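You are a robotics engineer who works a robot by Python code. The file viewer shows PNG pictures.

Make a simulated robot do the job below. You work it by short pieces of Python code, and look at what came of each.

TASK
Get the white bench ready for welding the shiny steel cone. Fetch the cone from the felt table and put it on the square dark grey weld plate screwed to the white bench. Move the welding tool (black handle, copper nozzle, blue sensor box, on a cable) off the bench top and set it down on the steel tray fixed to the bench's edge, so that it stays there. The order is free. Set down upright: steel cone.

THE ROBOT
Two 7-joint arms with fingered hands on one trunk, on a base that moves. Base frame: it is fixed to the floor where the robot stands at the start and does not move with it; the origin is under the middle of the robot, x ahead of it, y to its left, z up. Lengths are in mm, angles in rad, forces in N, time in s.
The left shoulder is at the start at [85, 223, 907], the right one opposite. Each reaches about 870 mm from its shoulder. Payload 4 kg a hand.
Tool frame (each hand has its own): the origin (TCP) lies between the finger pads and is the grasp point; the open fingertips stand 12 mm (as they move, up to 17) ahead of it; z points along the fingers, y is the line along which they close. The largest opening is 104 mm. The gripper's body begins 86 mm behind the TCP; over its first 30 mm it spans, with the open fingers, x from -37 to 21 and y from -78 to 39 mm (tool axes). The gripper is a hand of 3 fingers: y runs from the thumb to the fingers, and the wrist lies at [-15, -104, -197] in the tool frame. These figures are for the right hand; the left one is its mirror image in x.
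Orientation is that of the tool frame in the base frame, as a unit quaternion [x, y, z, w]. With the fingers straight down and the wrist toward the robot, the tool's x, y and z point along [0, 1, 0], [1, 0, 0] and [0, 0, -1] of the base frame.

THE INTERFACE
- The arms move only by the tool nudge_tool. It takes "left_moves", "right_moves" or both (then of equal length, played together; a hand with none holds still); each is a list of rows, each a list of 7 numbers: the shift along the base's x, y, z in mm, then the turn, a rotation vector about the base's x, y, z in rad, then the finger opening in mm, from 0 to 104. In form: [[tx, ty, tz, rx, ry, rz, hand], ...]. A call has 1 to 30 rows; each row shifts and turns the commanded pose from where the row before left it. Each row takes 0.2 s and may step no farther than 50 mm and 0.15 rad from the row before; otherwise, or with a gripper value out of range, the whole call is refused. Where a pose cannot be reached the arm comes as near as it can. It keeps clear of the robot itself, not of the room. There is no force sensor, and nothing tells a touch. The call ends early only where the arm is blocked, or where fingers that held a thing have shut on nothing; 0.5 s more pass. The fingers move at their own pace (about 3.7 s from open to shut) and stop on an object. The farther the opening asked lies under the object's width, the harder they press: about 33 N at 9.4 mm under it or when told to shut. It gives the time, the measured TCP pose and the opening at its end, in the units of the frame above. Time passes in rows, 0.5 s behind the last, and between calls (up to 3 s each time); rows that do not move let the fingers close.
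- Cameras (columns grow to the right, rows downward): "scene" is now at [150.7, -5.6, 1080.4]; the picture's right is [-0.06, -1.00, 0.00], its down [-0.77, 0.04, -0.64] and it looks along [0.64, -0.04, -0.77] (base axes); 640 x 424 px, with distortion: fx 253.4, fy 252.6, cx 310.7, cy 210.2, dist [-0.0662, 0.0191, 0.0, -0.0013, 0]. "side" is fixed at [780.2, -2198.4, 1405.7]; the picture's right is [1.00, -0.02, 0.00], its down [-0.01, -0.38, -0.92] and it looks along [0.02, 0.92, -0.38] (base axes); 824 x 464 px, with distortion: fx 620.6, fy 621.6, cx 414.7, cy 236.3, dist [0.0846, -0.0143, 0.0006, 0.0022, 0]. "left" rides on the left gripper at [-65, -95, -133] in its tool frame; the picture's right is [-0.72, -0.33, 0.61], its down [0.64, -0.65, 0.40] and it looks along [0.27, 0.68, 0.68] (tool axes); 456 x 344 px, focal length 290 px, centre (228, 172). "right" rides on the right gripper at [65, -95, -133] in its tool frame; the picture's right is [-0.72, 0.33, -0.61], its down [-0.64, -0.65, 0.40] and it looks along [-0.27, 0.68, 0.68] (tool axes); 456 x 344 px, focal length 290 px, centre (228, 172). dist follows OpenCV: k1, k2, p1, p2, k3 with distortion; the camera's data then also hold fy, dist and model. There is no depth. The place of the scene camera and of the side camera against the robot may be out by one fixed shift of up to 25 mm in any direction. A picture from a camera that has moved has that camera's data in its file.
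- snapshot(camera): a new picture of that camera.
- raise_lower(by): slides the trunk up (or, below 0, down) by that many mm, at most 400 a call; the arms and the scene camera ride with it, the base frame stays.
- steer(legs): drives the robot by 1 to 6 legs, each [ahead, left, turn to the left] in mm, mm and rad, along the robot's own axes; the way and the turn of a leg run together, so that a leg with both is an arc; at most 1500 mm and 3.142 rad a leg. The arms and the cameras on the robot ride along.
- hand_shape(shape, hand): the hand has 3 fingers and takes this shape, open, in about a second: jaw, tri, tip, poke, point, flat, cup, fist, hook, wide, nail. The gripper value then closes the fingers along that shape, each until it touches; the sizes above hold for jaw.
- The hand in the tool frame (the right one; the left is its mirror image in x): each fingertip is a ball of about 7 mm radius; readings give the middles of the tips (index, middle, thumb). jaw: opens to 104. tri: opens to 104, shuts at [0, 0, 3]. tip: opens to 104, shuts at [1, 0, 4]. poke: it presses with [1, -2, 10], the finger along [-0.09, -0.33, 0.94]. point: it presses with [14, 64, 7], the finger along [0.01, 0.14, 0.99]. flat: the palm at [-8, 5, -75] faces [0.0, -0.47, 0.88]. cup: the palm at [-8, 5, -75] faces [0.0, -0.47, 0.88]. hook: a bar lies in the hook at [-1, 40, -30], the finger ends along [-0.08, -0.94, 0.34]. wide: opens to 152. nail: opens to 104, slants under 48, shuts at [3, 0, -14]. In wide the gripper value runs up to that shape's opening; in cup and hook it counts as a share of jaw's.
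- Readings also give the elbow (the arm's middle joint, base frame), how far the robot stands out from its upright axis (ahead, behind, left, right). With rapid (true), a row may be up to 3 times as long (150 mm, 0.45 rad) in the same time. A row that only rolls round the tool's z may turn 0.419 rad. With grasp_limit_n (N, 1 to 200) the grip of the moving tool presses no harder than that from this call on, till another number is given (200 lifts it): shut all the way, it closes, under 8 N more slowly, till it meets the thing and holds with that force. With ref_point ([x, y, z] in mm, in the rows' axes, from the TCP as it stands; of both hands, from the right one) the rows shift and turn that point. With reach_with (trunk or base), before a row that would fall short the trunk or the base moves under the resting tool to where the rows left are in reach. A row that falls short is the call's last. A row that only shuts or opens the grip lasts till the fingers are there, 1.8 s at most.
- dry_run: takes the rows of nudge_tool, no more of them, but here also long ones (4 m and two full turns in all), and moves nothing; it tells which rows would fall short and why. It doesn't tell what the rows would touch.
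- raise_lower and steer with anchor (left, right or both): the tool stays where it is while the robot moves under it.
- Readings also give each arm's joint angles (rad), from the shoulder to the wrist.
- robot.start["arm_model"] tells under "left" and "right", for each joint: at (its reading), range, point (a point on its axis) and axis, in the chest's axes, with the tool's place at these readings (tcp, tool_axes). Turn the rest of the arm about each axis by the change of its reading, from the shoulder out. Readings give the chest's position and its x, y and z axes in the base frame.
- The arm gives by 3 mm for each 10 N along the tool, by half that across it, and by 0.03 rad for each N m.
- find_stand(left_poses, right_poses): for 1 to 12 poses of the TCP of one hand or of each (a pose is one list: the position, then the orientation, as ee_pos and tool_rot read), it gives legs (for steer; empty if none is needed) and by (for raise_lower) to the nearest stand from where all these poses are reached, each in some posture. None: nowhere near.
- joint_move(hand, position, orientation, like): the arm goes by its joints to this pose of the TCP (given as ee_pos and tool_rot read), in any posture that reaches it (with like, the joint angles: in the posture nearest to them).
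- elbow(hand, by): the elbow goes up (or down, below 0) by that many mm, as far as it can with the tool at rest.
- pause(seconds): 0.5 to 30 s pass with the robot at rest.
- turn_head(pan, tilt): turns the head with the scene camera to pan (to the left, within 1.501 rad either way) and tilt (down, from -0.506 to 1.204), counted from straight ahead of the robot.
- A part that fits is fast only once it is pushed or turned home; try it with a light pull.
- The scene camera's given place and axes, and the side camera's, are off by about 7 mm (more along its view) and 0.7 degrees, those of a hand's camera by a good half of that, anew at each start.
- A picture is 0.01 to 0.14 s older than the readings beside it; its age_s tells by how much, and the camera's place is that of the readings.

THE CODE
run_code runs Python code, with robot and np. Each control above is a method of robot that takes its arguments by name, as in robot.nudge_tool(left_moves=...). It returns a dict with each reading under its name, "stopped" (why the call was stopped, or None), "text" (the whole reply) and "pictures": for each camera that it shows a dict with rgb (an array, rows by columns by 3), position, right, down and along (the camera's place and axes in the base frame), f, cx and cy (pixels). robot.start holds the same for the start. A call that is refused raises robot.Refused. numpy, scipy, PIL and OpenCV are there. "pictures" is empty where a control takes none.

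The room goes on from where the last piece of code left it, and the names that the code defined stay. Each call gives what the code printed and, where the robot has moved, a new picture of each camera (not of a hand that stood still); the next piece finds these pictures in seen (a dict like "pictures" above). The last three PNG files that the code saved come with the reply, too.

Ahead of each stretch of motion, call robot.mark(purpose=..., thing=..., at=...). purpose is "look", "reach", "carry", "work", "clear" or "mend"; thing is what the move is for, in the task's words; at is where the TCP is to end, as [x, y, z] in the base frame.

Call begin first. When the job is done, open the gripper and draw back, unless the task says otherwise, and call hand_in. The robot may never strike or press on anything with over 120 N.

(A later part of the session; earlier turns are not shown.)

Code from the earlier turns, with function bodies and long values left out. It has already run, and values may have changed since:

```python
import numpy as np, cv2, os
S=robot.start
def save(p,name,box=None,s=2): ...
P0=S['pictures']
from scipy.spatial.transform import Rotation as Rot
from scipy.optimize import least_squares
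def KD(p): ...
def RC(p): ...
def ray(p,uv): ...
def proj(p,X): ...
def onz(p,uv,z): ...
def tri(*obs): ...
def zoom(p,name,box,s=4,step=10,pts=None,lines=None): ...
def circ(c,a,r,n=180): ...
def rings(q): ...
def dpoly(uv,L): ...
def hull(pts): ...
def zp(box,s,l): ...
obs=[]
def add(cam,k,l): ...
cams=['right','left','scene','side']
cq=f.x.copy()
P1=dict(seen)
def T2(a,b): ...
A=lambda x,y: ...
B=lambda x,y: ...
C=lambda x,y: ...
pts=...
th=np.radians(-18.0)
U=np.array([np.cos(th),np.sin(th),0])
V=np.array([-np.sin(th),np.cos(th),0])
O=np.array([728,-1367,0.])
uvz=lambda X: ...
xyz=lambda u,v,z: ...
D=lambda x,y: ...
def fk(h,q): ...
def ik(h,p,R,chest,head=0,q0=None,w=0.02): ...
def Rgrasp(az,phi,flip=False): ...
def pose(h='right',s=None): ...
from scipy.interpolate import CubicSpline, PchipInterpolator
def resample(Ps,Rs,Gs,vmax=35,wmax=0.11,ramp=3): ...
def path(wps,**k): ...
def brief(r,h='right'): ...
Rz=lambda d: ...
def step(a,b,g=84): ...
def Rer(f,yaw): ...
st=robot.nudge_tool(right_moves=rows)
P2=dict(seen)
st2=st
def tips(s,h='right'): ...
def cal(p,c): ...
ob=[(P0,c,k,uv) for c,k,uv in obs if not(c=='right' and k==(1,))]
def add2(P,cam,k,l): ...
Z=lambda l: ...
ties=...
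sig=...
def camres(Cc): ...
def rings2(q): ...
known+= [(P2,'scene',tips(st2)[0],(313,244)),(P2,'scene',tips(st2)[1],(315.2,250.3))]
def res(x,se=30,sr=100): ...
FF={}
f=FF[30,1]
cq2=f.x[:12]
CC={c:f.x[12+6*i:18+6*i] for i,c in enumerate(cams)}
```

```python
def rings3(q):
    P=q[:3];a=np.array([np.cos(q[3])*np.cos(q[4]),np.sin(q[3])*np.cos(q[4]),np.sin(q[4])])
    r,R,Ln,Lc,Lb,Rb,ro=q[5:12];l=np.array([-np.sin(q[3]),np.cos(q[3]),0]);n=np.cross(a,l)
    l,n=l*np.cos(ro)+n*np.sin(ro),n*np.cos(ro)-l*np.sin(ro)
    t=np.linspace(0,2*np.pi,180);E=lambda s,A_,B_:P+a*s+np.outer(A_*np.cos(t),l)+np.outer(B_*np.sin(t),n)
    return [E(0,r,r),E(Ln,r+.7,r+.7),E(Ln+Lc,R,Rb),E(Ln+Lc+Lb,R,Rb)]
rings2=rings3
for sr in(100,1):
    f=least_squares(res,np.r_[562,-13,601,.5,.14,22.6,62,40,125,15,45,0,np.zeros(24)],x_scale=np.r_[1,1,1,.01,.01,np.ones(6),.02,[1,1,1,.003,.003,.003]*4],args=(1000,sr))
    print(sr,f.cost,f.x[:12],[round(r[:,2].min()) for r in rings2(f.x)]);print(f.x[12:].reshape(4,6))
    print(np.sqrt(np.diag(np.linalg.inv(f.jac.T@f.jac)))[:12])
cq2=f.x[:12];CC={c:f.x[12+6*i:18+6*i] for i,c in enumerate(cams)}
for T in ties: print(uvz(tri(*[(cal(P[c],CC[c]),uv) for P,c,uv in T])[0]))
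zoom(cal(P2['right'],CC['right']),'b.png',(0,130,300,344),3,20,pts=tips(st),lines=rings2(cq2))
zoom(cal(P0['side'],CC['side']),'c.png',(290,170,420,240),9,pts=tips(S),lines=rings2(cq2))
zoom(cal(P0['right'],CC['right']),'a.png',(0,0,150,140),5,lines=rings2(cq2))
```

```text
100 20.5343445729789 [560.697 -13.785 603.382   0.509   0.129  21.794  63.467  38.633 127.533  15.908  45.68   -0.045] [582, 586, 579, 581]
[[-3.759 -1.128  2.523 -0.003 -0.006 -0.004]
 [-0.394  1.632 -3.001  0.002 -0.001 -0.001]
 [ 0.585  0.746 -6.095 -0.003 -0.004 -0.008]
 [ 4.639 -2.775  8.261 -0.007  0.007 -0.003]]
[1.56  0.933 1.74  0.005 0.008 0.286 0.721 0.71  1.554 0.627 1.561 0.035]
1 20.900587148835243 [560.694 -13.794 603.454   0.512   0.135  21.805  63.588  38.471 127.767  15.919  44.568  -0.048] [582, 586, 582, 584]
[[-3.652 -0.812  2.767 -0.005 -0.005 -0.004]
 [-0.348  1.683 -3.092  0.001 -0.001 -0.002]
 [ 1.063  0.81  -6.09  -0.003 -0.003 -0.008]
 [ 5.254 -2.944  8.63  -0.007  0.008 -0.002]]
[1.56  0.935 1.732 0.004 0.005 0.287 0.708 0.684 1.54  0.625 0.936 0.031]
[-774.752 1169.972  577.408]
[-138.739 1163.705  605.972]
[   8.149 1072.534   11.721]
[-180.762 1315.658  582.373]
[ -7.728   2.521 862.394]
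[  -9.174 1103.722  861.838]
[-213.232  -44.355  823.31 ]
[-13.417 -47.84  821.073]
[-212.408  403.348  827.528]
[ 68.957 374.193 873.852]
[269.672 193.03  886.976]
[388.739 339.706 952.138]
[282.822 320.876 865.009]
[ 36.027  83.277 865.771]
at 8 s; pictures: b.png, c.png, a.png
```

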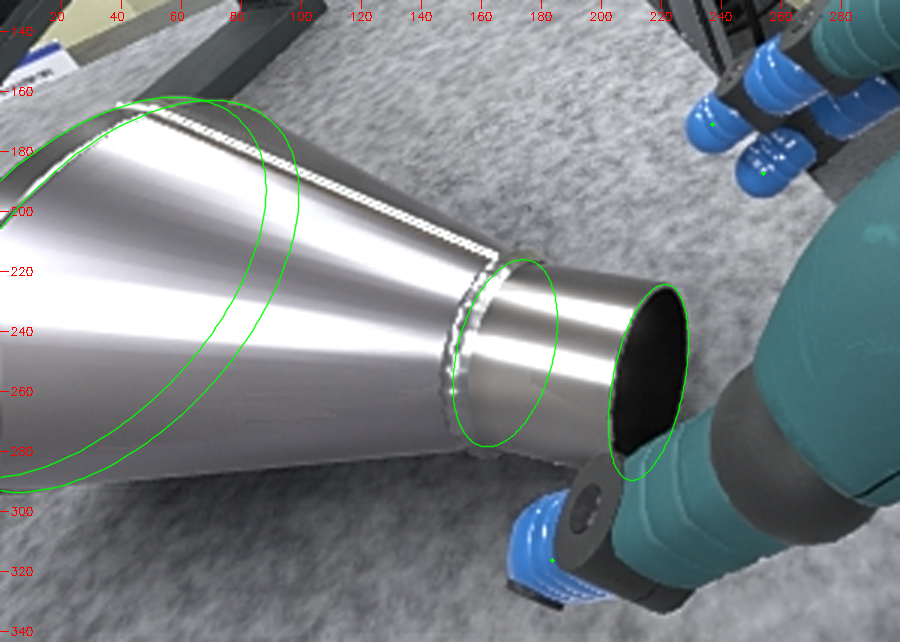

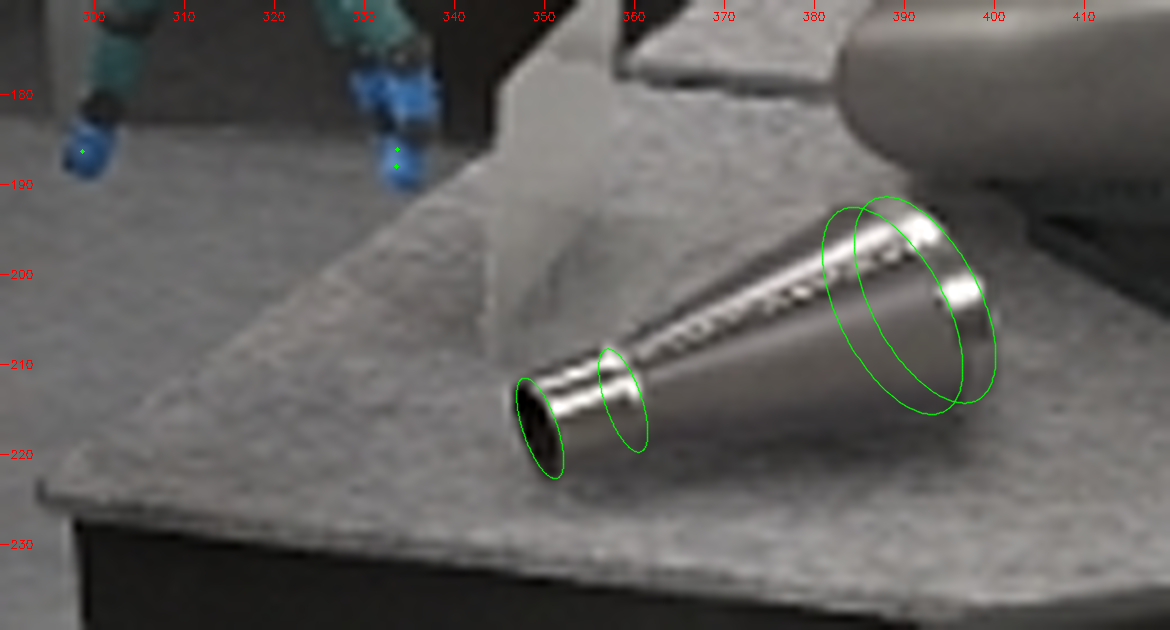

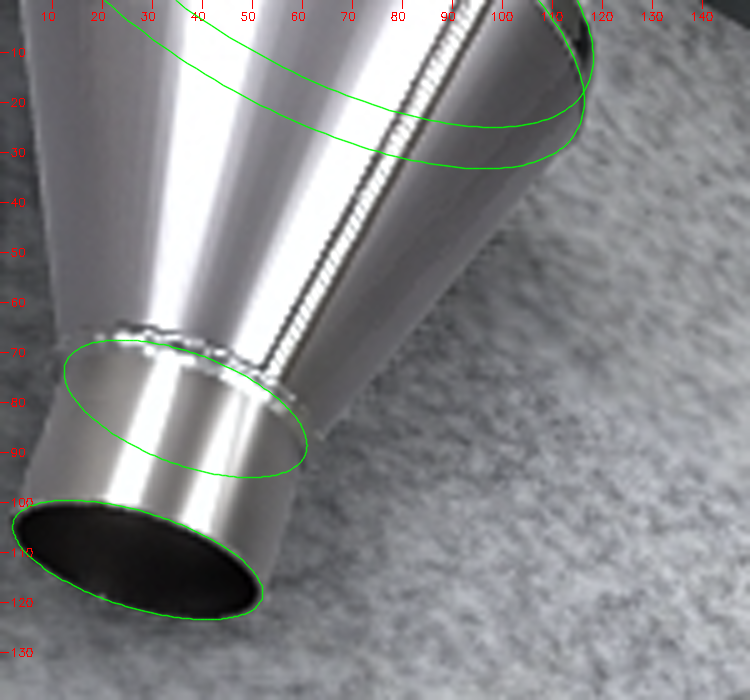

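```python
az,el=cq2[3],cq2[4]
ax=np.array([np.cos(az)*np.cos(el),np.sin(az)*np.cos(el),np.sin(el)])
Rg=Rgrasp(az,np.radians(30))
pg=cq2[:3]+ax*25-Rg@np.array([-1.2,0,3.8])
p0,R0=pose()
rows=path([(p0,R0,84),(pg,Rg,66)],vmax=20,ramp=2)+[[0,0,0,0,0,0,0],[0,0,0,0,0,0,0]]
robot.mark(purpose='reach',thing='steel cone',at=[float(v) for v in pg])
st=robot.nudge_tool(right_moves=rows);brief(st);print(pg)
```

```text
t 10.6 stopped None
  right_ee_pos [578.6, -4.8, 610.2]
  right_tool_rot [0.839, 0.22, 0.482, -0.127]
  right_grip_width 33.8
  right_fingertips [[6.7, 23.8, 3.9], [-11.4, 24.7, 4.1], [-0.4, -28.1, 4.1]]
  right_joint angles [0.428, 0.283, -0.902, 1.904, -0.578, -1.504, 2.428]
  right_elbow [227.8, -277.1, 621.7]
  robot x, y, heading [-1.5, -2.6, -0.002]
  chest position [1.3, 0.1, 899.0]
[579.947  -2.978 609.746]
at 11 s; pictures: scene, right, side
```

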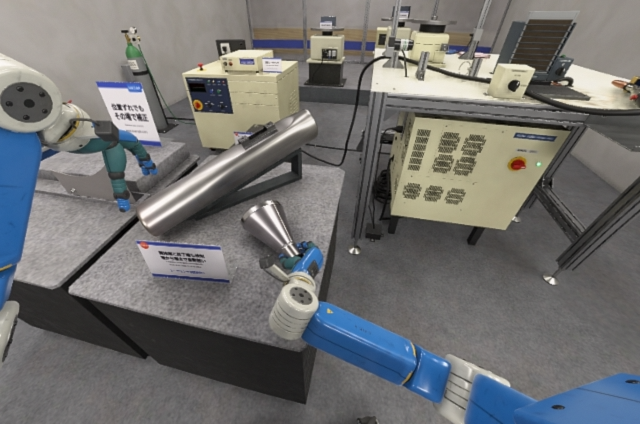

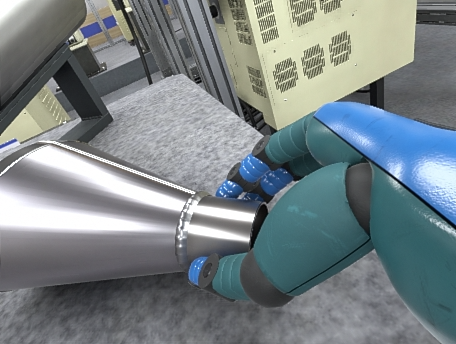

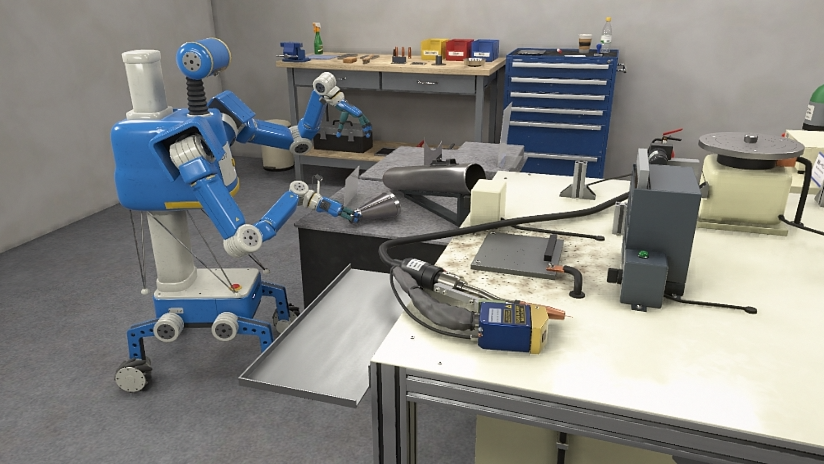

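```python
P3=dict(seen);st3=st
zoom(cal(P3['right'],CC['right']),'b.png',(0,120,320,344),4,20,pts=tips(st),lines=rings2(cq2))
p0,R0=pose()
def Rer(f,yaw): return Rz(yaw)@Rot.from_rotvec(-Rg[:,1]*(np.pi/2+el)*f).as_matrix()@R0
fs=np.linspace(0,1,200);gam=fs*(np.pi/2+el)-el
hh=157*np.sin(gam)+44.6*np.cos(gam);hh=np.maximum(hh,141*np.sin(gam)+44.6*np.cos(gam));hh-=hh[0]
zz=p0[2]+hh+PchipInterpolator([0,.1,.5,1],[0,2,5,45])(fs)
xx=PchipInterpolator([0,.5,1],[p0[0],605,600])(fs);yy=PchipInterpolator([0,.5,1],[p0[1],-70,-130])(fs)
yw=PchipInterpolator([0,.25,.5,.75,1],[0,15,45,82,120])(fs)
Ps=np.c_[xx,yy,zz];Rs=[Rer(f_,y_) for f_,y_ in zip(fs,yw)]
rows=resample(Ps,Rs,np.zeros(200),wmax=0.11)
print(len(rows));print(robot.dry_run(right_moves=rows)['text'])
q=st['right_joint angles']
for i in list(range(0,200,25))+[199]:
    q,e,J=ik('right',Ps[i],Rs[i],np.array(st['chest position']),q0=q)
    print(i,Ps[i].round(),'cam',(Ps[i]+Rs[i]@[65,-95,-133]).round(),'wrist',J[5].round(),'elbow',J[3].round(),q.round(2),round(e,3))
print('sign top right',tri((cal(P2['scene'],CC['scene']),(222,248)),(cal(P2['side'],CC['side']),(345,179))))
```

```text
27
every row is in reach
right fingertips at the last pose, as now bent (base frame): [[610.0, -107.0, 779.0], [623.0, -114.0, 790.0], [588.0, -155.0, 784.0]]
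0 [579.  -5. 610.] cam [460.  37. 733.] wrist [372.  -1. 697.] elbow [ 159. -217.  591.] [ 0.21  0.05 -0.69  1.88 -0.76 -1.29  2.17] 0.0
25 [589. -22. 644.] cam [490.  24. 782.] wrist [401. -27. 766.] elbow [ 205. -225.  607.] [ 0.35  0.08 -0.58  1.97 -0.48 -1.51  1.83] 0.0
50 [597. -38. 676.] cam [514.  13. 823.] wrist [434. -52. 829.] elbow [ 260. -243.  638.] [ 0.52  0.15 -0.48  1.98 -0.19 -1.71  1.57] 0.0
75 [603. -54. 704.] cam [527.   3. 852.] wrist [466. -76. 880.] elbow [ 367. -381.  907.] [ 1.34  0.88 -1.29  1.96  0.77 -1.42  2.14] 0.0
100 [605. -70. 727.] cam [524.  -7. 870.] wrist [491. -92. 918.] elbow [ 362. -383.  963.] [ 1.53  0.95 -1.41  1.9   1.01 -1.27  1.73] 0.0
125 [605. -86. 747.] cam [507. -22. 879.] wrist [ 501. -100.  945.] elbow [ 357. -385.  984.] [ 1.6   0.98 -1.43  1.87  1.12 -1.23  1.29] 0.0
150 [ 604. -101.  765.] cam [481. -48. 879.] wrist [ 496. -110.  960.] elbow [ 350. -394.  990.] [ 1.6   1.02 -1.41  1.9   1.12 -1.2   0.89] 0.0
175 [ 603. -116.  779.] cam [455. -89. 870.] wrist [ 476. -129.  963.] elbow [ 336. -417.  980.] [ 1.54  1.09 -1.33  1.99  1.04 -1.15  0.52] 0.0
199 [ 600. -130.  787.] cam [ 437. -144.  852.] wrist [ 453. -164.  952.] elbow [ 310. -452.  945.] [ 1.33  1.18 -1.14  2.1   0.94 -1.05  0.15] 0.0
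sign top right (array([531.928, 140.312, 701.533]), array([3.777, 3.777]))
at 11 s; pictures: scene, side, b.png
```

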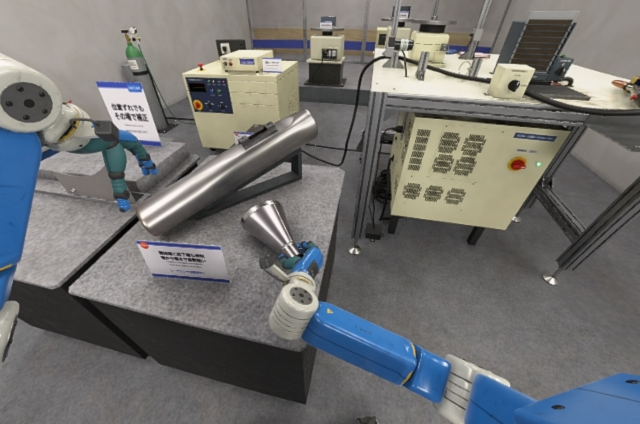

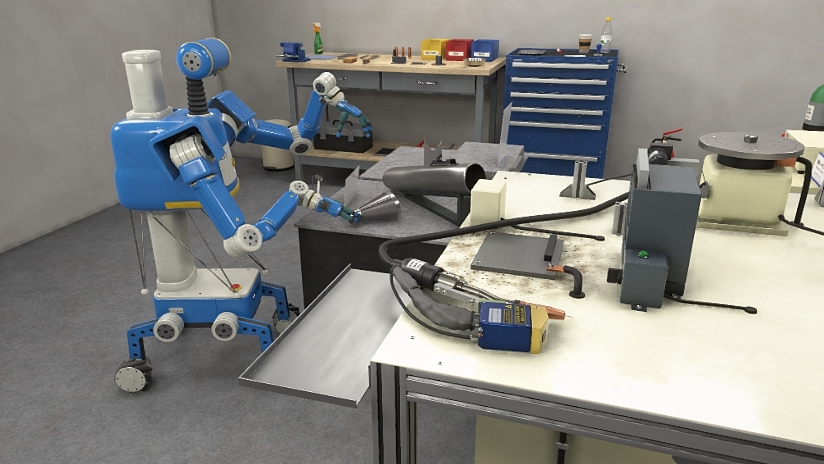

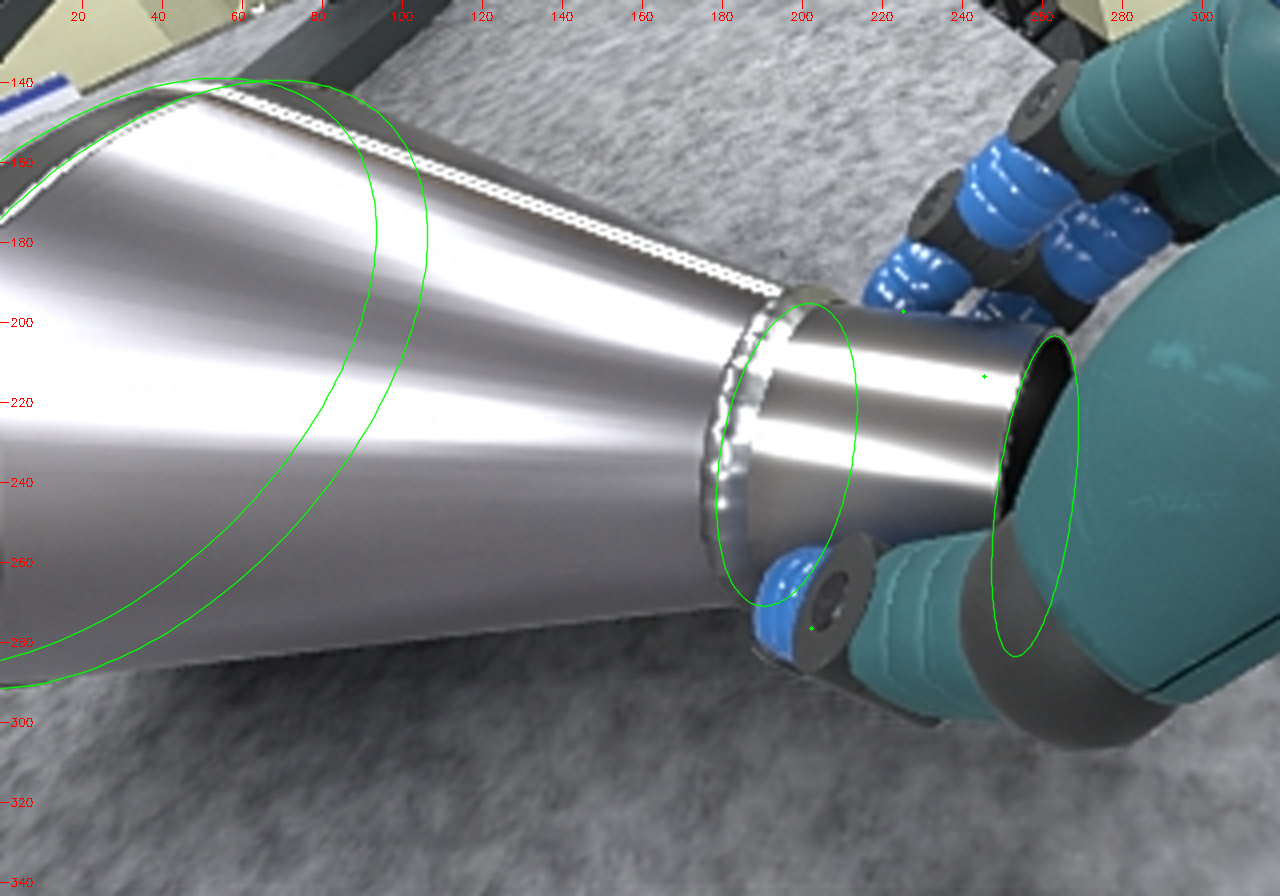

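```python
yy=PchipInterpolator([0,.5,1],[p0[1],-40,-55])(fs)
Ps=np.c_[xx,yy,zz]
rows=resample(Ps,Rs,np.zeros(200),wmax=0.11)
d=robot.dry_run(right_moves=rows)['text'];print(d)
if d.startswith('every row'):
    robot.mark(purpose='carry',thing='steel cone',at=[float(v) for v in Ps[-1]])
    st=robot.nudge_tool(right_moves=rows);brief(st)
```

```text
every row is in reach
right fingertips at the last pose, as now bent (base frame): [[610.0, -33.0, 779.0], [623.0, -39.0, 790.0], [588.0, -80.0, 784.0]]
t 17.1 stopped None
  right_ee_pos [600.1, -55.2, 786.7]
  right_tool_rot [0.25, 0.913, -0.084, 0.31]
  right_grip_width 32.2
  right_fingertips [[7.6, 22.5, 3.7], [-11.4, 24.7, 4.1], [2.2, -27.9, 2.9]]
  right_joint angles [1.103, 0.777, -0.778, 2.035, 0.744, -1.414, 0.017]
  right_elbow [362.1, -378.1, 841.9]
  robot x, y, heading [-1.5, -2.6, -0.002]
  chest position [2.6, 0.7, 899.0]
at 17 s; pictures: scene, right, side
```

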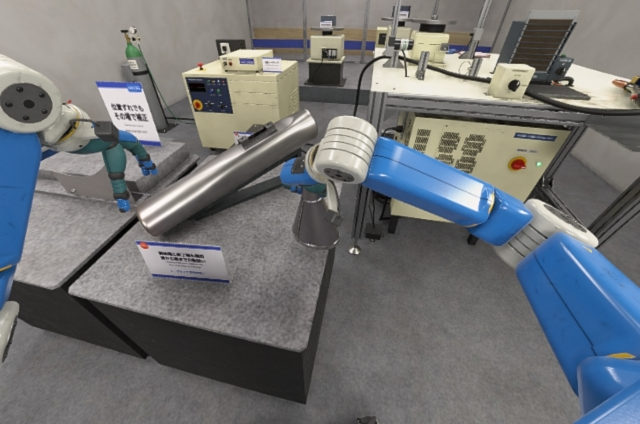

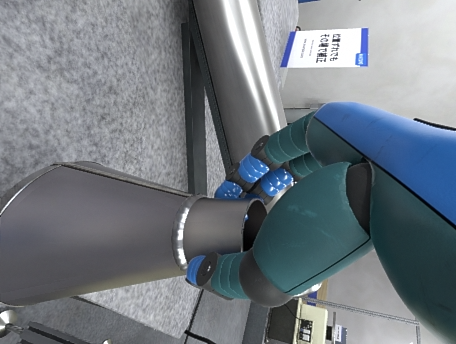

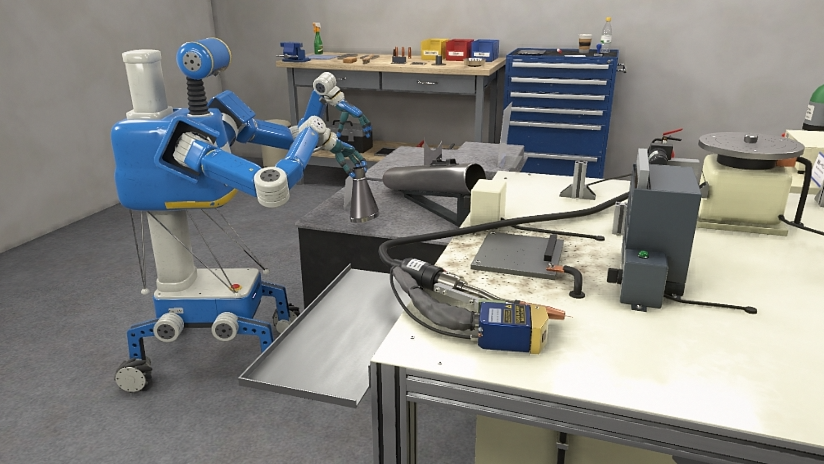

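```python
P4=dict(seen);st4=st
c0=cal(P0['scene'],CC['scene']);sdc=cal(P0['side'],CC['side'])
for k,uv,z in [('LF wheel front',(243,361),75),('LF outer',(236,385),75),('RF front',(368,352),75),('RF outer',(380,375),75),('table foot corner',(310,339),0),('table foot left',(163,295),0)]: print(k,onz(c0,uv,z))
print('rear right wheel',onz(sdc,(130,378),60))
import matplotlib;matplotlib.use('Agg')
```

```text
LF wheel front [310.844 223.836  75.   ]
LF outer [238.936 240.864  75.   ]
RF front [ 309.981 -221.324   75.   ]
RF outer [ 235.178 -248.326   75.   ]
table foot corner [385.898 -17.209   0.   ]
table foot left [603.1   624.084   0.   ]
rear right wheel [-245.986 -224.846   60.   ]
Traceback (most recent call last):
  File "code17", line 6, in <module>
    import matplotlib;matplotlib.use('Agg')
    ^^^^^^^^^^^^^^^^^
ModuleNotFoundError: No module named 'matplotlib'
at 17 s; pictures: none, as the robot has not moved
```

```python
def leg_to(b,goal):
    dth=goal[2]-b[2];d=np.array(goal[:2])-b[:2];m=b[2]+dth/2
    k=1 if abs(dth)<1e-6 else (dth/2)/np.sin(dth/2)
    return [float(k*(d[0]*np.cos(m)+d[1]*np.sin(m))),float(k*(-d[0]*np.sin(m)+d[1]*np.cos(m))),float(dth)]
b=np.array(st['robot x, y, heading']);g=xyz(-520,470,0)
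mid=np.array([-15,-330,b[2]]);goal=np.array([g[0],g[1],th])
legs=[leg_to(b,mid),leg_to(mid,goal)];print(legs,goal)
cl=[];bb=b.copy()
box=np.array([(315,y) for y in np.linspace(-255,255,30)]+[(x,255) for x in np.linspace(-345,315,30)])
for L in legs:
    for i in range(100):
        c,s=np.cos(bb[2]),np.sin(bb[2]);bb+=np.array([c*L[0]-s*L[1],s*L[0]+c*L[1],L[2]])/100
        w=box@np.array([[c,s],[-s,c]])+bb[:2];u_=(w-O[:2])@U[:2];v_=(w-O[:2])@V[:2]
        cl.append(np.hypot(np.maximum(0,-745-u_),np.maximum(0,1175-v_)).min())
print('clearance',min(cl),np.argmin(cl),min(cl[100:]))
if min(cl)>60:
    robot.mark(purpose='carry',thing='steel cone',at=[float(v) for v in xyz(143,466,1031)])
    st=robot.raise_lower(by=380);print(st['stopped'],st['right_grip_width'])
    st=robot.steer(legs=legs);brief(st)
```

```text
[[-12.845173436542245, -327.42634518221826, 0.0], [458.22163335880606, -363.46028130149057, -0.3121592653589793]] [ 378.689 -759.315   -0.314]
clearance 69.32621727682591 0 96.16096872442779
None 32.0
t 28.2 stopped None
  right_ee_pos [942.3, -985.2, 1166.6]
  right_tool_rot [0.385, 0.865, -0.129, 0.294]
  right_grip_width 31.8
  right_fingertips [[7.2, 23.3, 3.4], [-9.2, 24.8, 3.8], [2.2, -27.9, 2.9]]
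  right_joint angles [1.105, 0.778, -0.78, 2.037, 0.744, -1.415, 0.021]
  right_elbow [620.5, -1224.4, 1221.9]
  robot x, y, heading [389.3, -754.2, -0.302]
  chest position [388.1, -755.5, 1279.0]
at 28 s; pictures: scene, right, left, side
```

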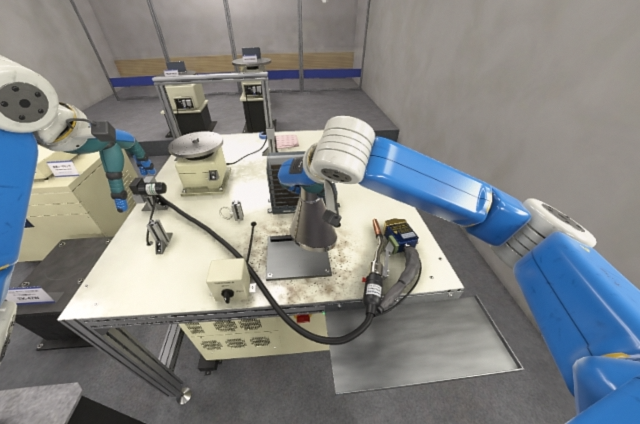

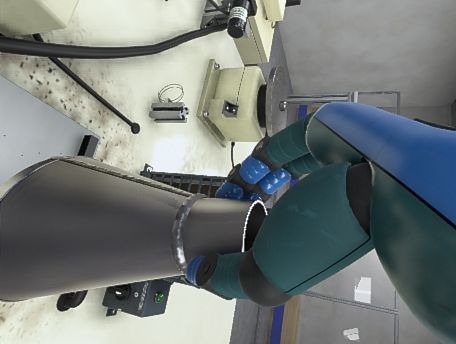

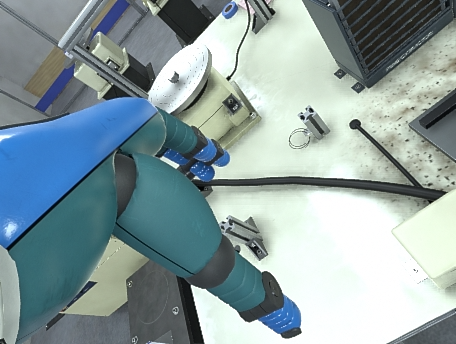

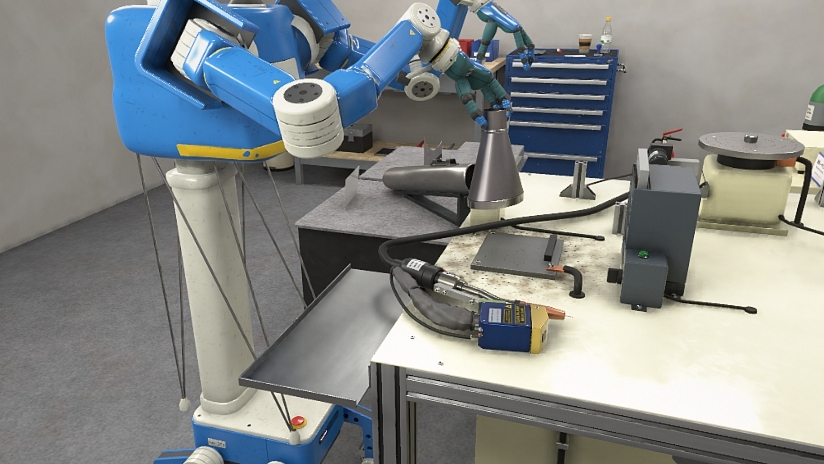

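```python
P5=dict(seen);st5=st
def K_(P,c): return cal(P[c],CC[c])
r_,Ra,Ln,Lc,Lb,Rb=cq2[5:11];Ltot=Ln+Lc+Lb
def cone_rings(p,R):
    t=np.linspace(0,2*np.pi,180);E=lambda s,A_,B_:p+R[:,0]*s+np.outer(A_*np.cos(t),R[:,1])+np.outer(B_*np.sin(t),R[:,2])
    return [E(0,r_,r_),E(Ln,r_+.7,r_+.7),E(Ln+Lc,Ra,Rb),E(Ltot,Ra,Rb)]
l_=np.array([-np.sin(az),np.cos(az),0]);Rc0=np.c_[ax,l_,np.cross(ax,l_)]
p3,R3=pose('right',st3);ih_p=R3.T@(cq2[:3]-p3);ih_R=R3.T@Rc0
p,R=pose();rg=cone_rings(p+R@ih_p,R@ih_R)
zoom(K_(P5,'side'),'a.png',(440,90,600,290),6,pts=np.vstack([tips(st)]+[r[::15] for r in rg]))
zoom(K_(P5,'scene'),'b.png',(250,170,360,290),9,pts=np.vstack([tips(st)]+[r[::15] for r in rg]))
zoom(K_(P5,'right'),'c.png',(0,70,300,320),5,20,pts=np.vstack([tips(st)]+[r[::15] for r in rg]))
```

```text
at 28 s; pictures: a.png, b.png, c.png
```

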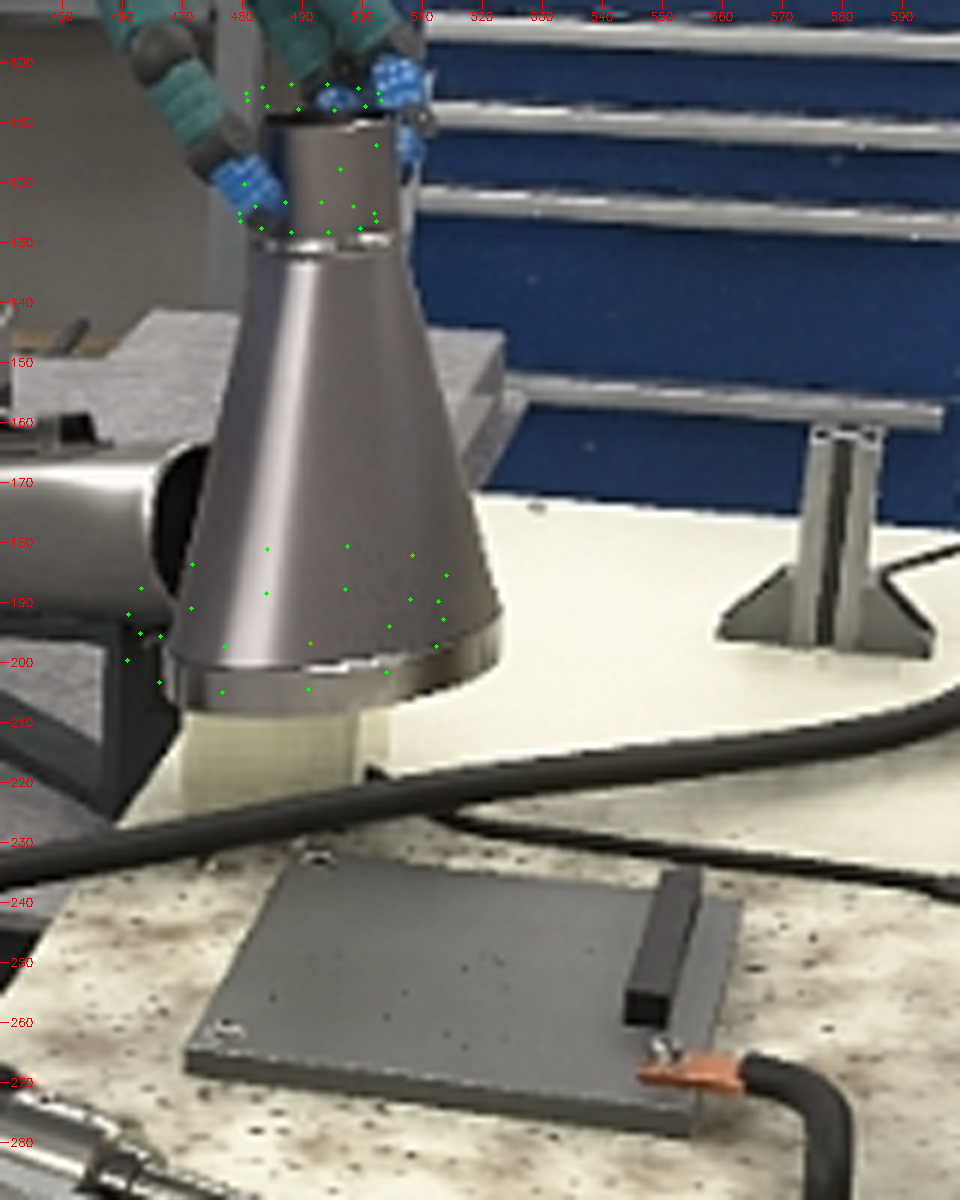

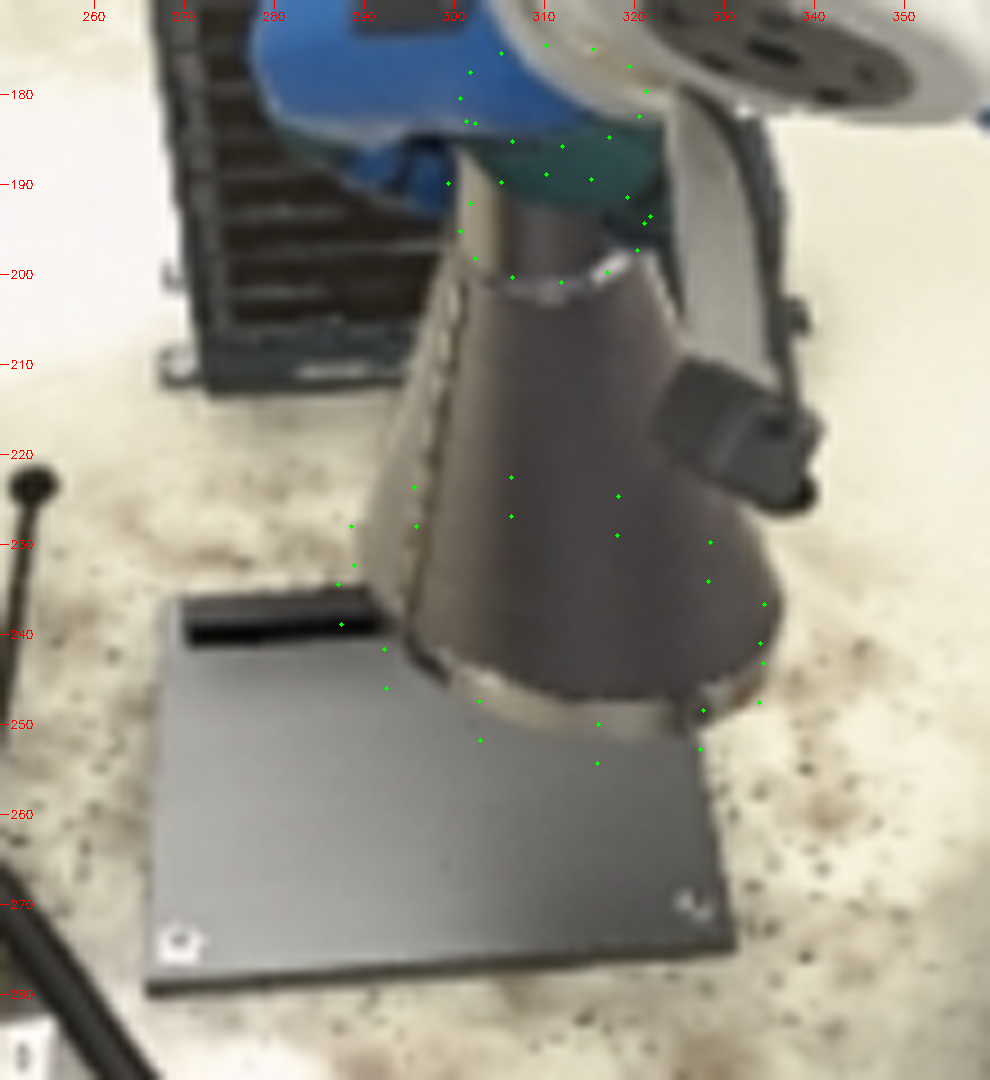

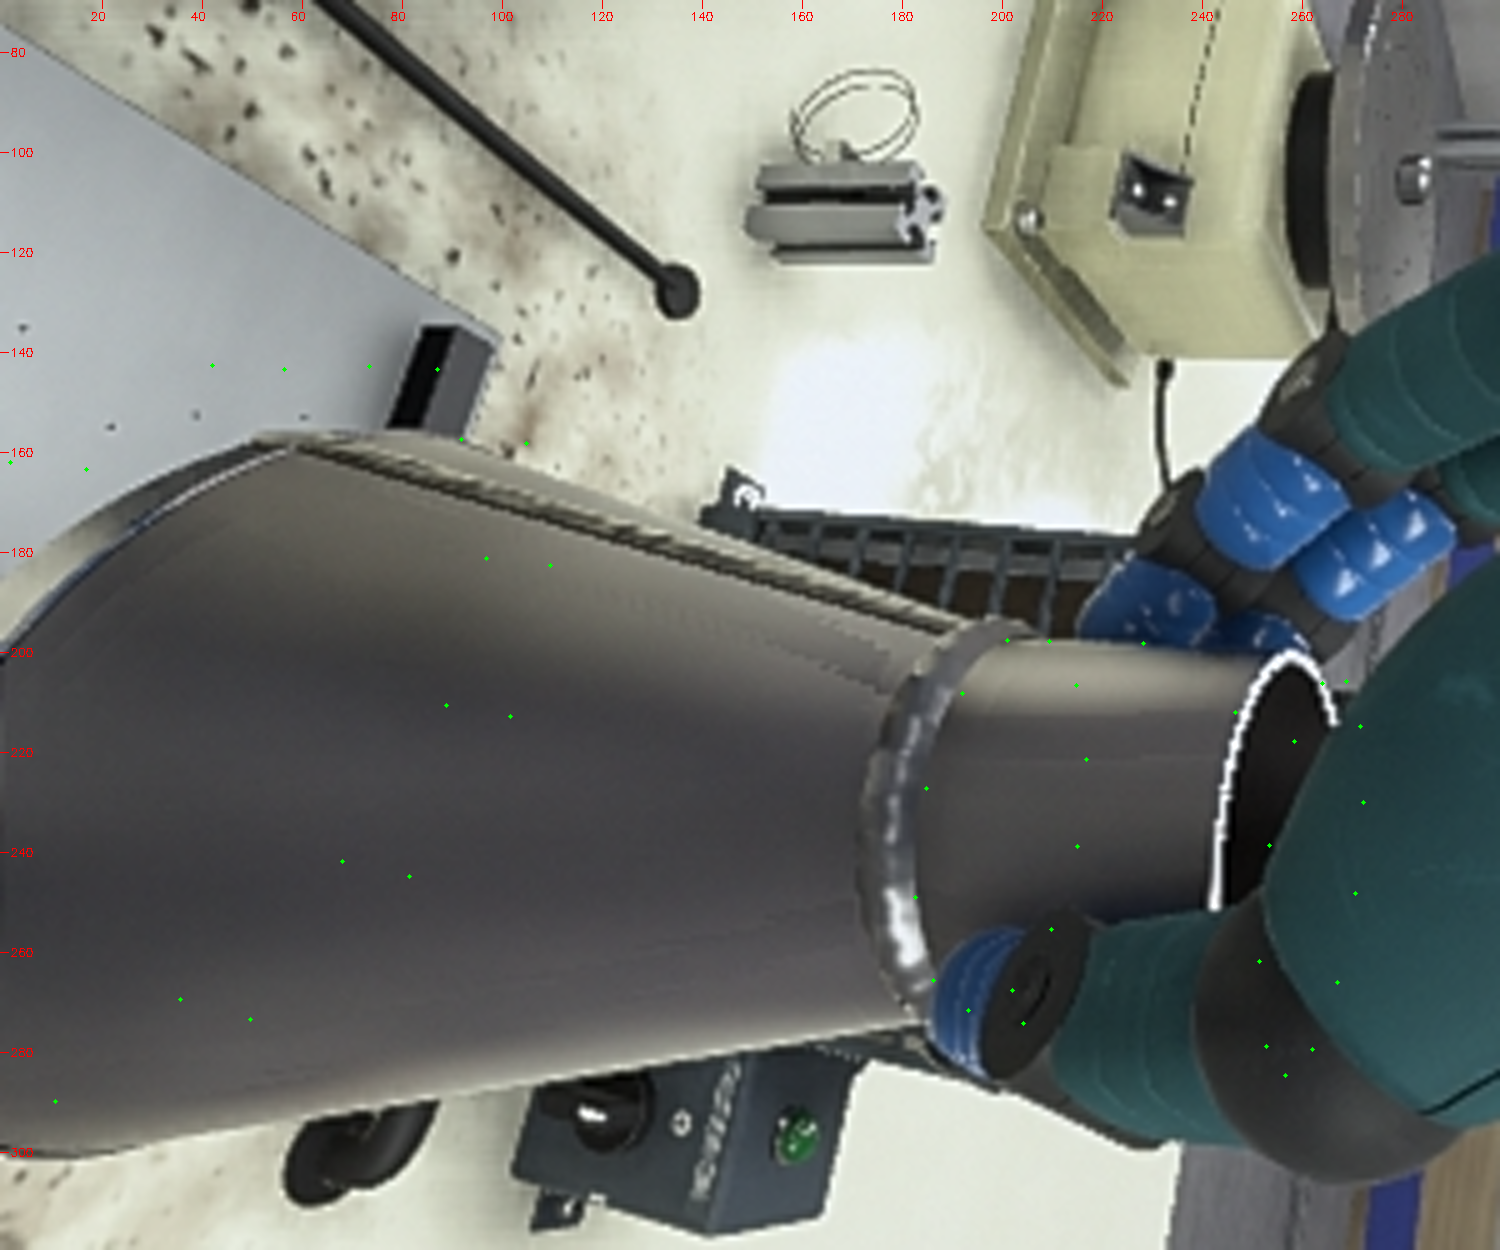

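```python
Za=lambda l:zp((440,90),6,l);Zb=lambda l:zp((250,170),9,l);Zc=lambda l:zp((0,70),5,l)
ob5=[]
def add5(cam,k,l):
    for uv in l: ob5.append((P5,cam,k,np.array(uv)))
add5('side',(0,),Za([(268,119),(320,126),(370,122)]))
add5('side',(0,1),Za([(396,180),(396,210),(265,140)]))
add5('side',(1,),Za([(305,246),(375,239)]))
add5('side',(1,2),Za([(236,330),(192,550),(412,290),(438,390),(485,555)]))
add5('side',(2,),Za([(250,671),(330,667),(450,645)]))
add5('side',(3,),Za([(210,713),(290,715),(380,706),(460,685),(502,655)]))
add5('scene',(1,),Zb([(540,293),(610,270)]))
add5('scene',(1,2),Zb([(400,400),(372,480),(668,305),(760,525)]))
add5('scene',(2,),Zb([(470,675),(560,700),(660,700),(783,610),(355,550)]))
add5('scene',(3,),Zb([(445,684),(520,724),(620,738)]))
add5('right',(0,),Zc([(1213,890),(1220,790),(1245,695),(1292,652),(1335,710)]))
add5('right',(0,1),Zc([(1060,636),(1200,646)]))
add5('right',(1,),Zc([(893,850),(905,740),(955,660),(905,945)]))
add5('right',(1,2),Zc([(560,459),(680,503),(900,590),(800,1040),(480,1090),(230,1135)]))
add5('right',(2,),Zc([(20,638),(130,537),(290,452),(440,433)]))
add5('right',(3,),Zc([(130,500),(250,442),(20,568)]))
ties2=[t_ for i,t_ in enumerate(ties) if i not in (1,)]+[[(P5,'right',Zc([(678,290)])[0]),(P5,'scene',Zb([(33,485)])[0]),(P5,'side',D(1140,323)),(P5,'left',(354.5,124.3))],[(P5,'right',Zc([(795,1133)])[0]),(P5,'side',(643.5,254))]]
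ties=ties2
pl_obs=[('side',0,Za([(185,1048)])[0]),('side',1,Za([(693,1113)])[0]),('side',2,Za([(742,902)])[0]),('side',3,Za([(292,853)])[0]),('scene',3,Zb([(145,984)])[0]),('scene',0,Zb([(737,943)])[0]),('scene',2,Zb([(165,598)])[0]),('right',2,Zc([(502,341)])[0])]
def plate(q):
    c,s=np.cos(q[3]),np.sin(q[3]);e1=np.array([c,s,0])*q[4];e2=np.array([-s,c,0])*q[5];o=q[:3];return np.array([o,o+e1,o+e1+e2,o+e2])
def sil(obl,rg,Cc):
    out=[];pr={}
    for P,c,k,uv in obl:
        key=(id(P),c,k)
        if key not in pr:
            p=cal(P[c],Cc[c]);pr[key]=proj(p,rg[k[0]]) if len(k)==1 else hull(np.vstack([proj(p,rg[j]) for j in k]))
        sg=1 if cv2.pointPolygonTest(pr[key].astype(np.float32),(float(uv[0]),float(uv[1])),False)<0 else -1
        out.append(sg*dpoly(uv,pr[key]))
    return out
p,R=pose();Rc5=R@ih_R
def cr(p,R,q):
    r_,Ra,Ln,Lc,Lb,Rb=q[5:11];t=np.linspace(0,2*np.pi,180);E=lambda s,A_,B_:p+R[:,0]*s+np.outer(A_*np.cos(t),R[:,1])+np.outer(B_*np.sin(t),R[:,2])
    return [E(0,r_,r_),E(Ln,r_+.7,r_+.7),E(Ln+Lc,Ra,Rb),E(Ln+Lc+Lb,Ra,Rb)]
def res5(x):
    Cc={c:x[12+6*i:18+6*i] for i,c in enumerate(cams)}
    out=sil(ob,rings3(x),Cc)+sil(ob5,cr(x[36:39],Rot.from_rotvec(x[39:42]).as_matrix()@Rc5,x),Cc)
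    Q=plate(x[42:48])
    for c,i,uv in pl_obs: out+=list(proj(cal(P5[c],Cc[c]),Q[i])[0]-uv)
    return np.r_[out,camres(Cc)]
x0=np.r_[cq2,np.concatenate([CC[c] for c in cams]),p+R@ih_p,0,0,0,xyz(69,374,874),th,170,180]
f=least_squares(res5,x0,x_scale=np.r_[1,1,1,.01,.01,np.ones(6),.02,[1,1,1,.003,.003,.003]*5,1,1,1,.01,1,1])
x=f.x;print(f.cost,len(f.fun),np.abs(f.fun).max());sd_=np.sqrt(np.diag(np.linalg.inv(f.jac.T@f.jac)))
cq3=x[:12];CC={c:x[12+6*i:18+6*i] for i,c in enumerate(cams)};print(cq3,'\n',x[12:36].reshape(4,6))
cp=x[36:39];cR=Rot.from_rotvec(x[39:42]).as_matrix()@Rc5;Ltot=cq3[7:10].sum()
print('top',cp,'axis',cR[:,0],'long',cR[:,1],'base',uvz(cp+cR[:,0]*Ltot),sd_[36:42]);Q=plate(x[42:48]);print(x[42:48],sd_[42:48],[uvz(q_) for q_ in Q])
print('tips in cone frame',(tips(st)-cp)@cR)
zpl=Q[0,2]
print('fence',uvz(onz(K_(P5,'side'),Za([(624,1023)])[0],zpl)),uvz(onz(K_(P5,'scene'),Zb([(186,647)])[0],zpl)),uvz(onz(K_(P5,'right'),Zc([(422,327)])[0],zpl)))
zoom(K_(P5,'side'),'a.png',(440,90,600,290),4,pts=tips(st),lines=cr(cp,cR,cq3)+[Q[[0,1,2,3,0]]])
zoom(K_(P5,'scene'),'b.png',(320,205,530,400),6)
```

```text
34.18582577354762 262 2.067566156519066
[561.337 -14.178 602.961   0.51    0.13   21.809  64.364  38.141 128.628  15.9    45.04   -0.023] 
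 [[-3.713 -1.078  3.488 -0.004 -0.006 -0.004]
 [-0.765  1.607 -3.345  0.001  0.001 -0.002]
 [ 0.988  1.644 -7.342 -0.005 -0.004 -0.007]
 [-1.157 -9.994 13.268 -0.004  0.005 -0.002]]
top [ 944.624 -986.368 1183.619] axis [ 0.066 -0.071 -0.995] long [-0.75  -0.662 -0.003] base [ 103.87   420.424 1001.805] [1.857 0.693 0.806 0.004 0.008 0.024]
[  905.151 -1035.966   879.644    -0.318   167.827   185.939] [2.118 2.695 2.208 0.008 2.027 2.818] [array([ 66.185, 369.575, 879.644]), array([234.011, 368.858, 879.644]), array([234.805, 554.795, 879.644]), array([ 66.979, 555.512, 879.644])]
tips in cone frame [[ 23.364 -22.242   8.616]
 [ 15.031 -23.885  -5.499]
 [ 20.366  28.916   4.075]]
fence [205.079 432.922 879.644] [210.836 546.758 879.644] [207.144 545.883 879.644]
at 28 s; pictures: a.png, b.png
```

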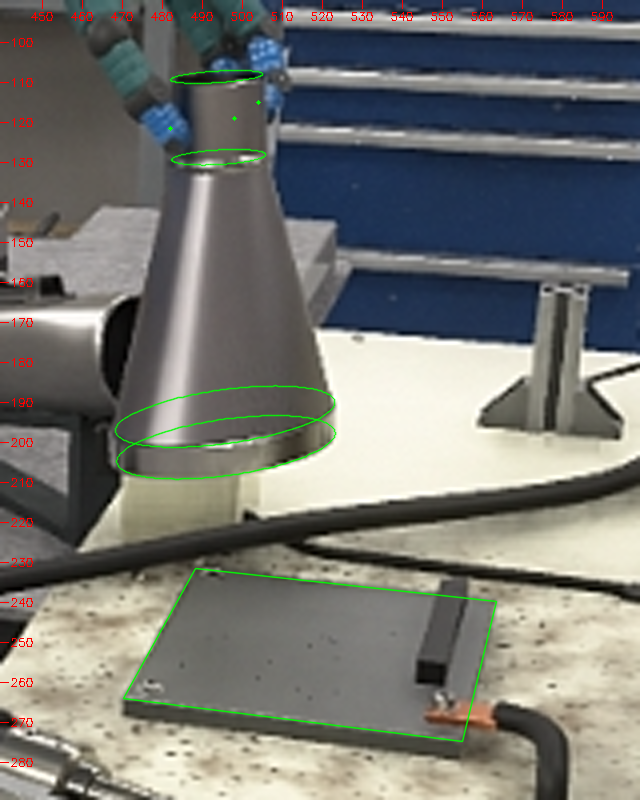

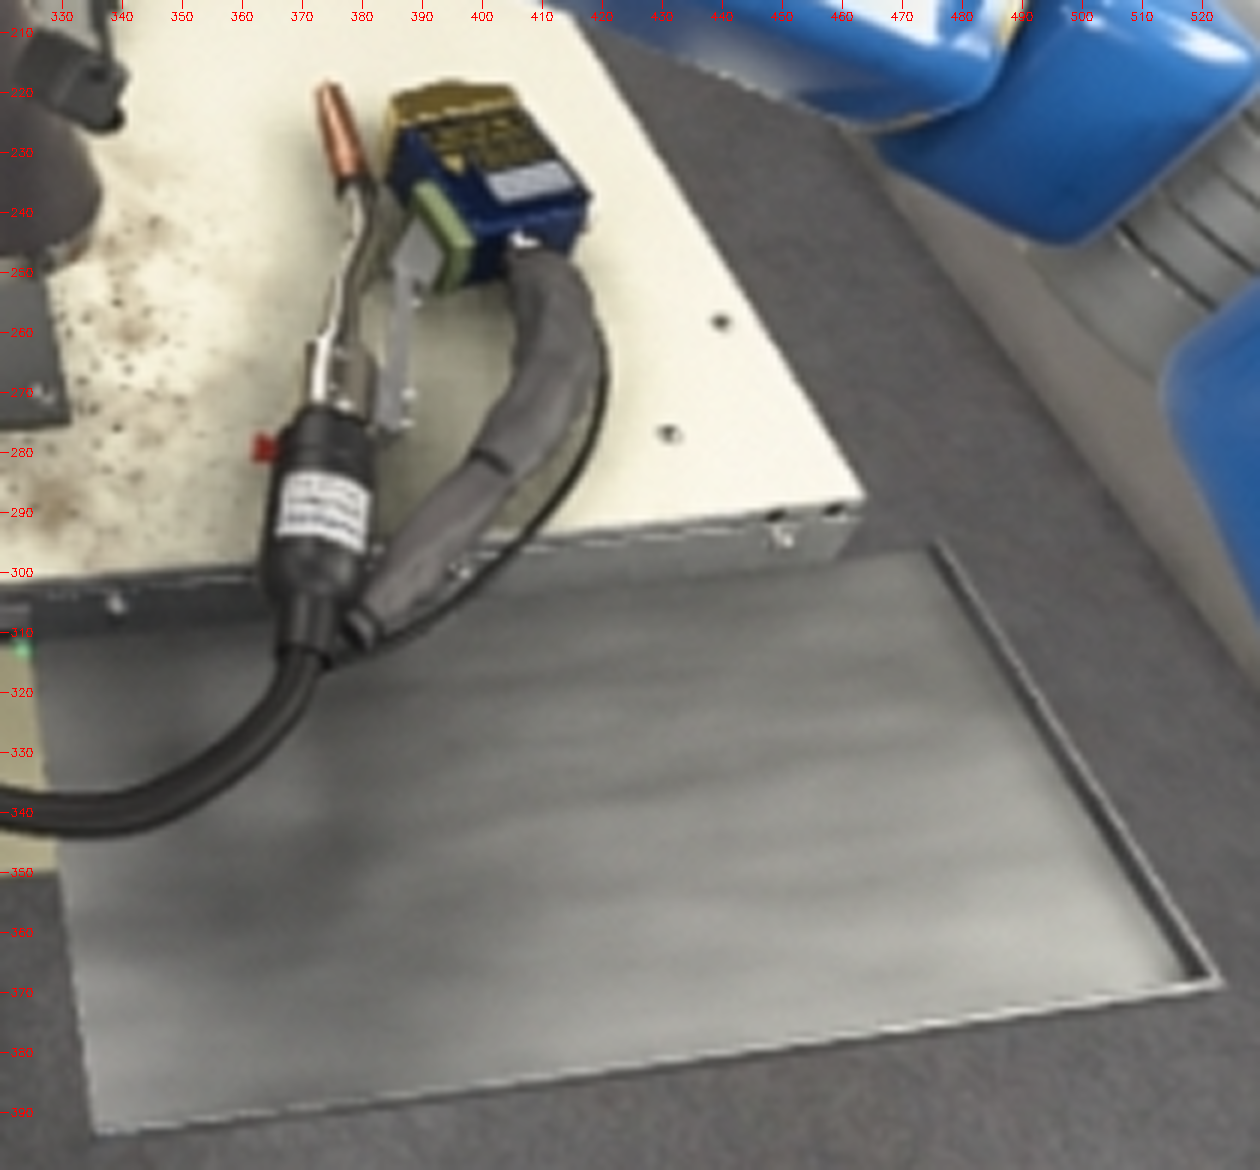

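```python
p,R=pose();a_=cR[:,0];w=np.cross(a_,[0,0,-1]);dR=Rot.from_rotvec(w/np.linalg.norm(w)*np.arcsin(np.linalg.norm(w))).as_matrix()
base=cp+a_*Ltot;tgt=xyz(141,462,zpl)
pt=tgt-dR@(base-p);Rt=dR@R
rows=path([(p,R,0),(pt+[0,0,50]+(p-pt)*[.12,.12,0],Rt,0),(pt+[0,0,11],Rt,0)],vmax=24)
print(len(rows),pt)
robot.mark(purpose='carry',thing='steel cone',at=[float(v) for v in pt])
ih_p=R.T@(cp-p);ih_R=R.T@cR
st=robot.nudge_tool(right_moves=rows);brief(st)
P6={c:robot.snapshot(camera=c)['pictures'][c] for c in('side','scene','right')}
p,R=pose();rg=cr(p+R@ih_p,R@ih_R,cq3)
zoom(K_(P6,'side'),'a.png',(460,140,590,290),7,pts=np.vstack([tips(st),Q]+[r[::10] for r in rg]))
zoom(K_(P6,'scene'),'b.png',(250,190,350,290),9,pts=np.vstack([tips(st),Q]+[r[::10] for r in rg]))
zoom(K_(P6,'right'),'c.png',(0,70,300,344),4,20,pts=np.vstack([tips(st),Q]+[r[::10] for r in rg]))
```

```text
8 [1001.423 -968.824 1045.611]
t 30.9 stopped None
  right_ee_pos [1000.8, -968.8, 1056.0]
  right_tool_rot [0.391, 0.878, -0.113, 0.253]
  right_grip_width 31.8
  right_fingertips [[7.2, 23.3, 3.4], [-9.2, 24.8, 3.8], [2.2, -29.5, 3.4]]
  right_joint angles [1.014, 0.62, -0.888, 1.742, 0.637, -1.185, -0.028]
  right_elbow [631.1, -1188.4, 1169.5]
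  robot x, y, heading [389.3, -754.1, -0.302]
  chest position [388.3, -754.9, 1278.7]
at 31 s; pictures: scene, right, side, a.png, b.png, c.png
```

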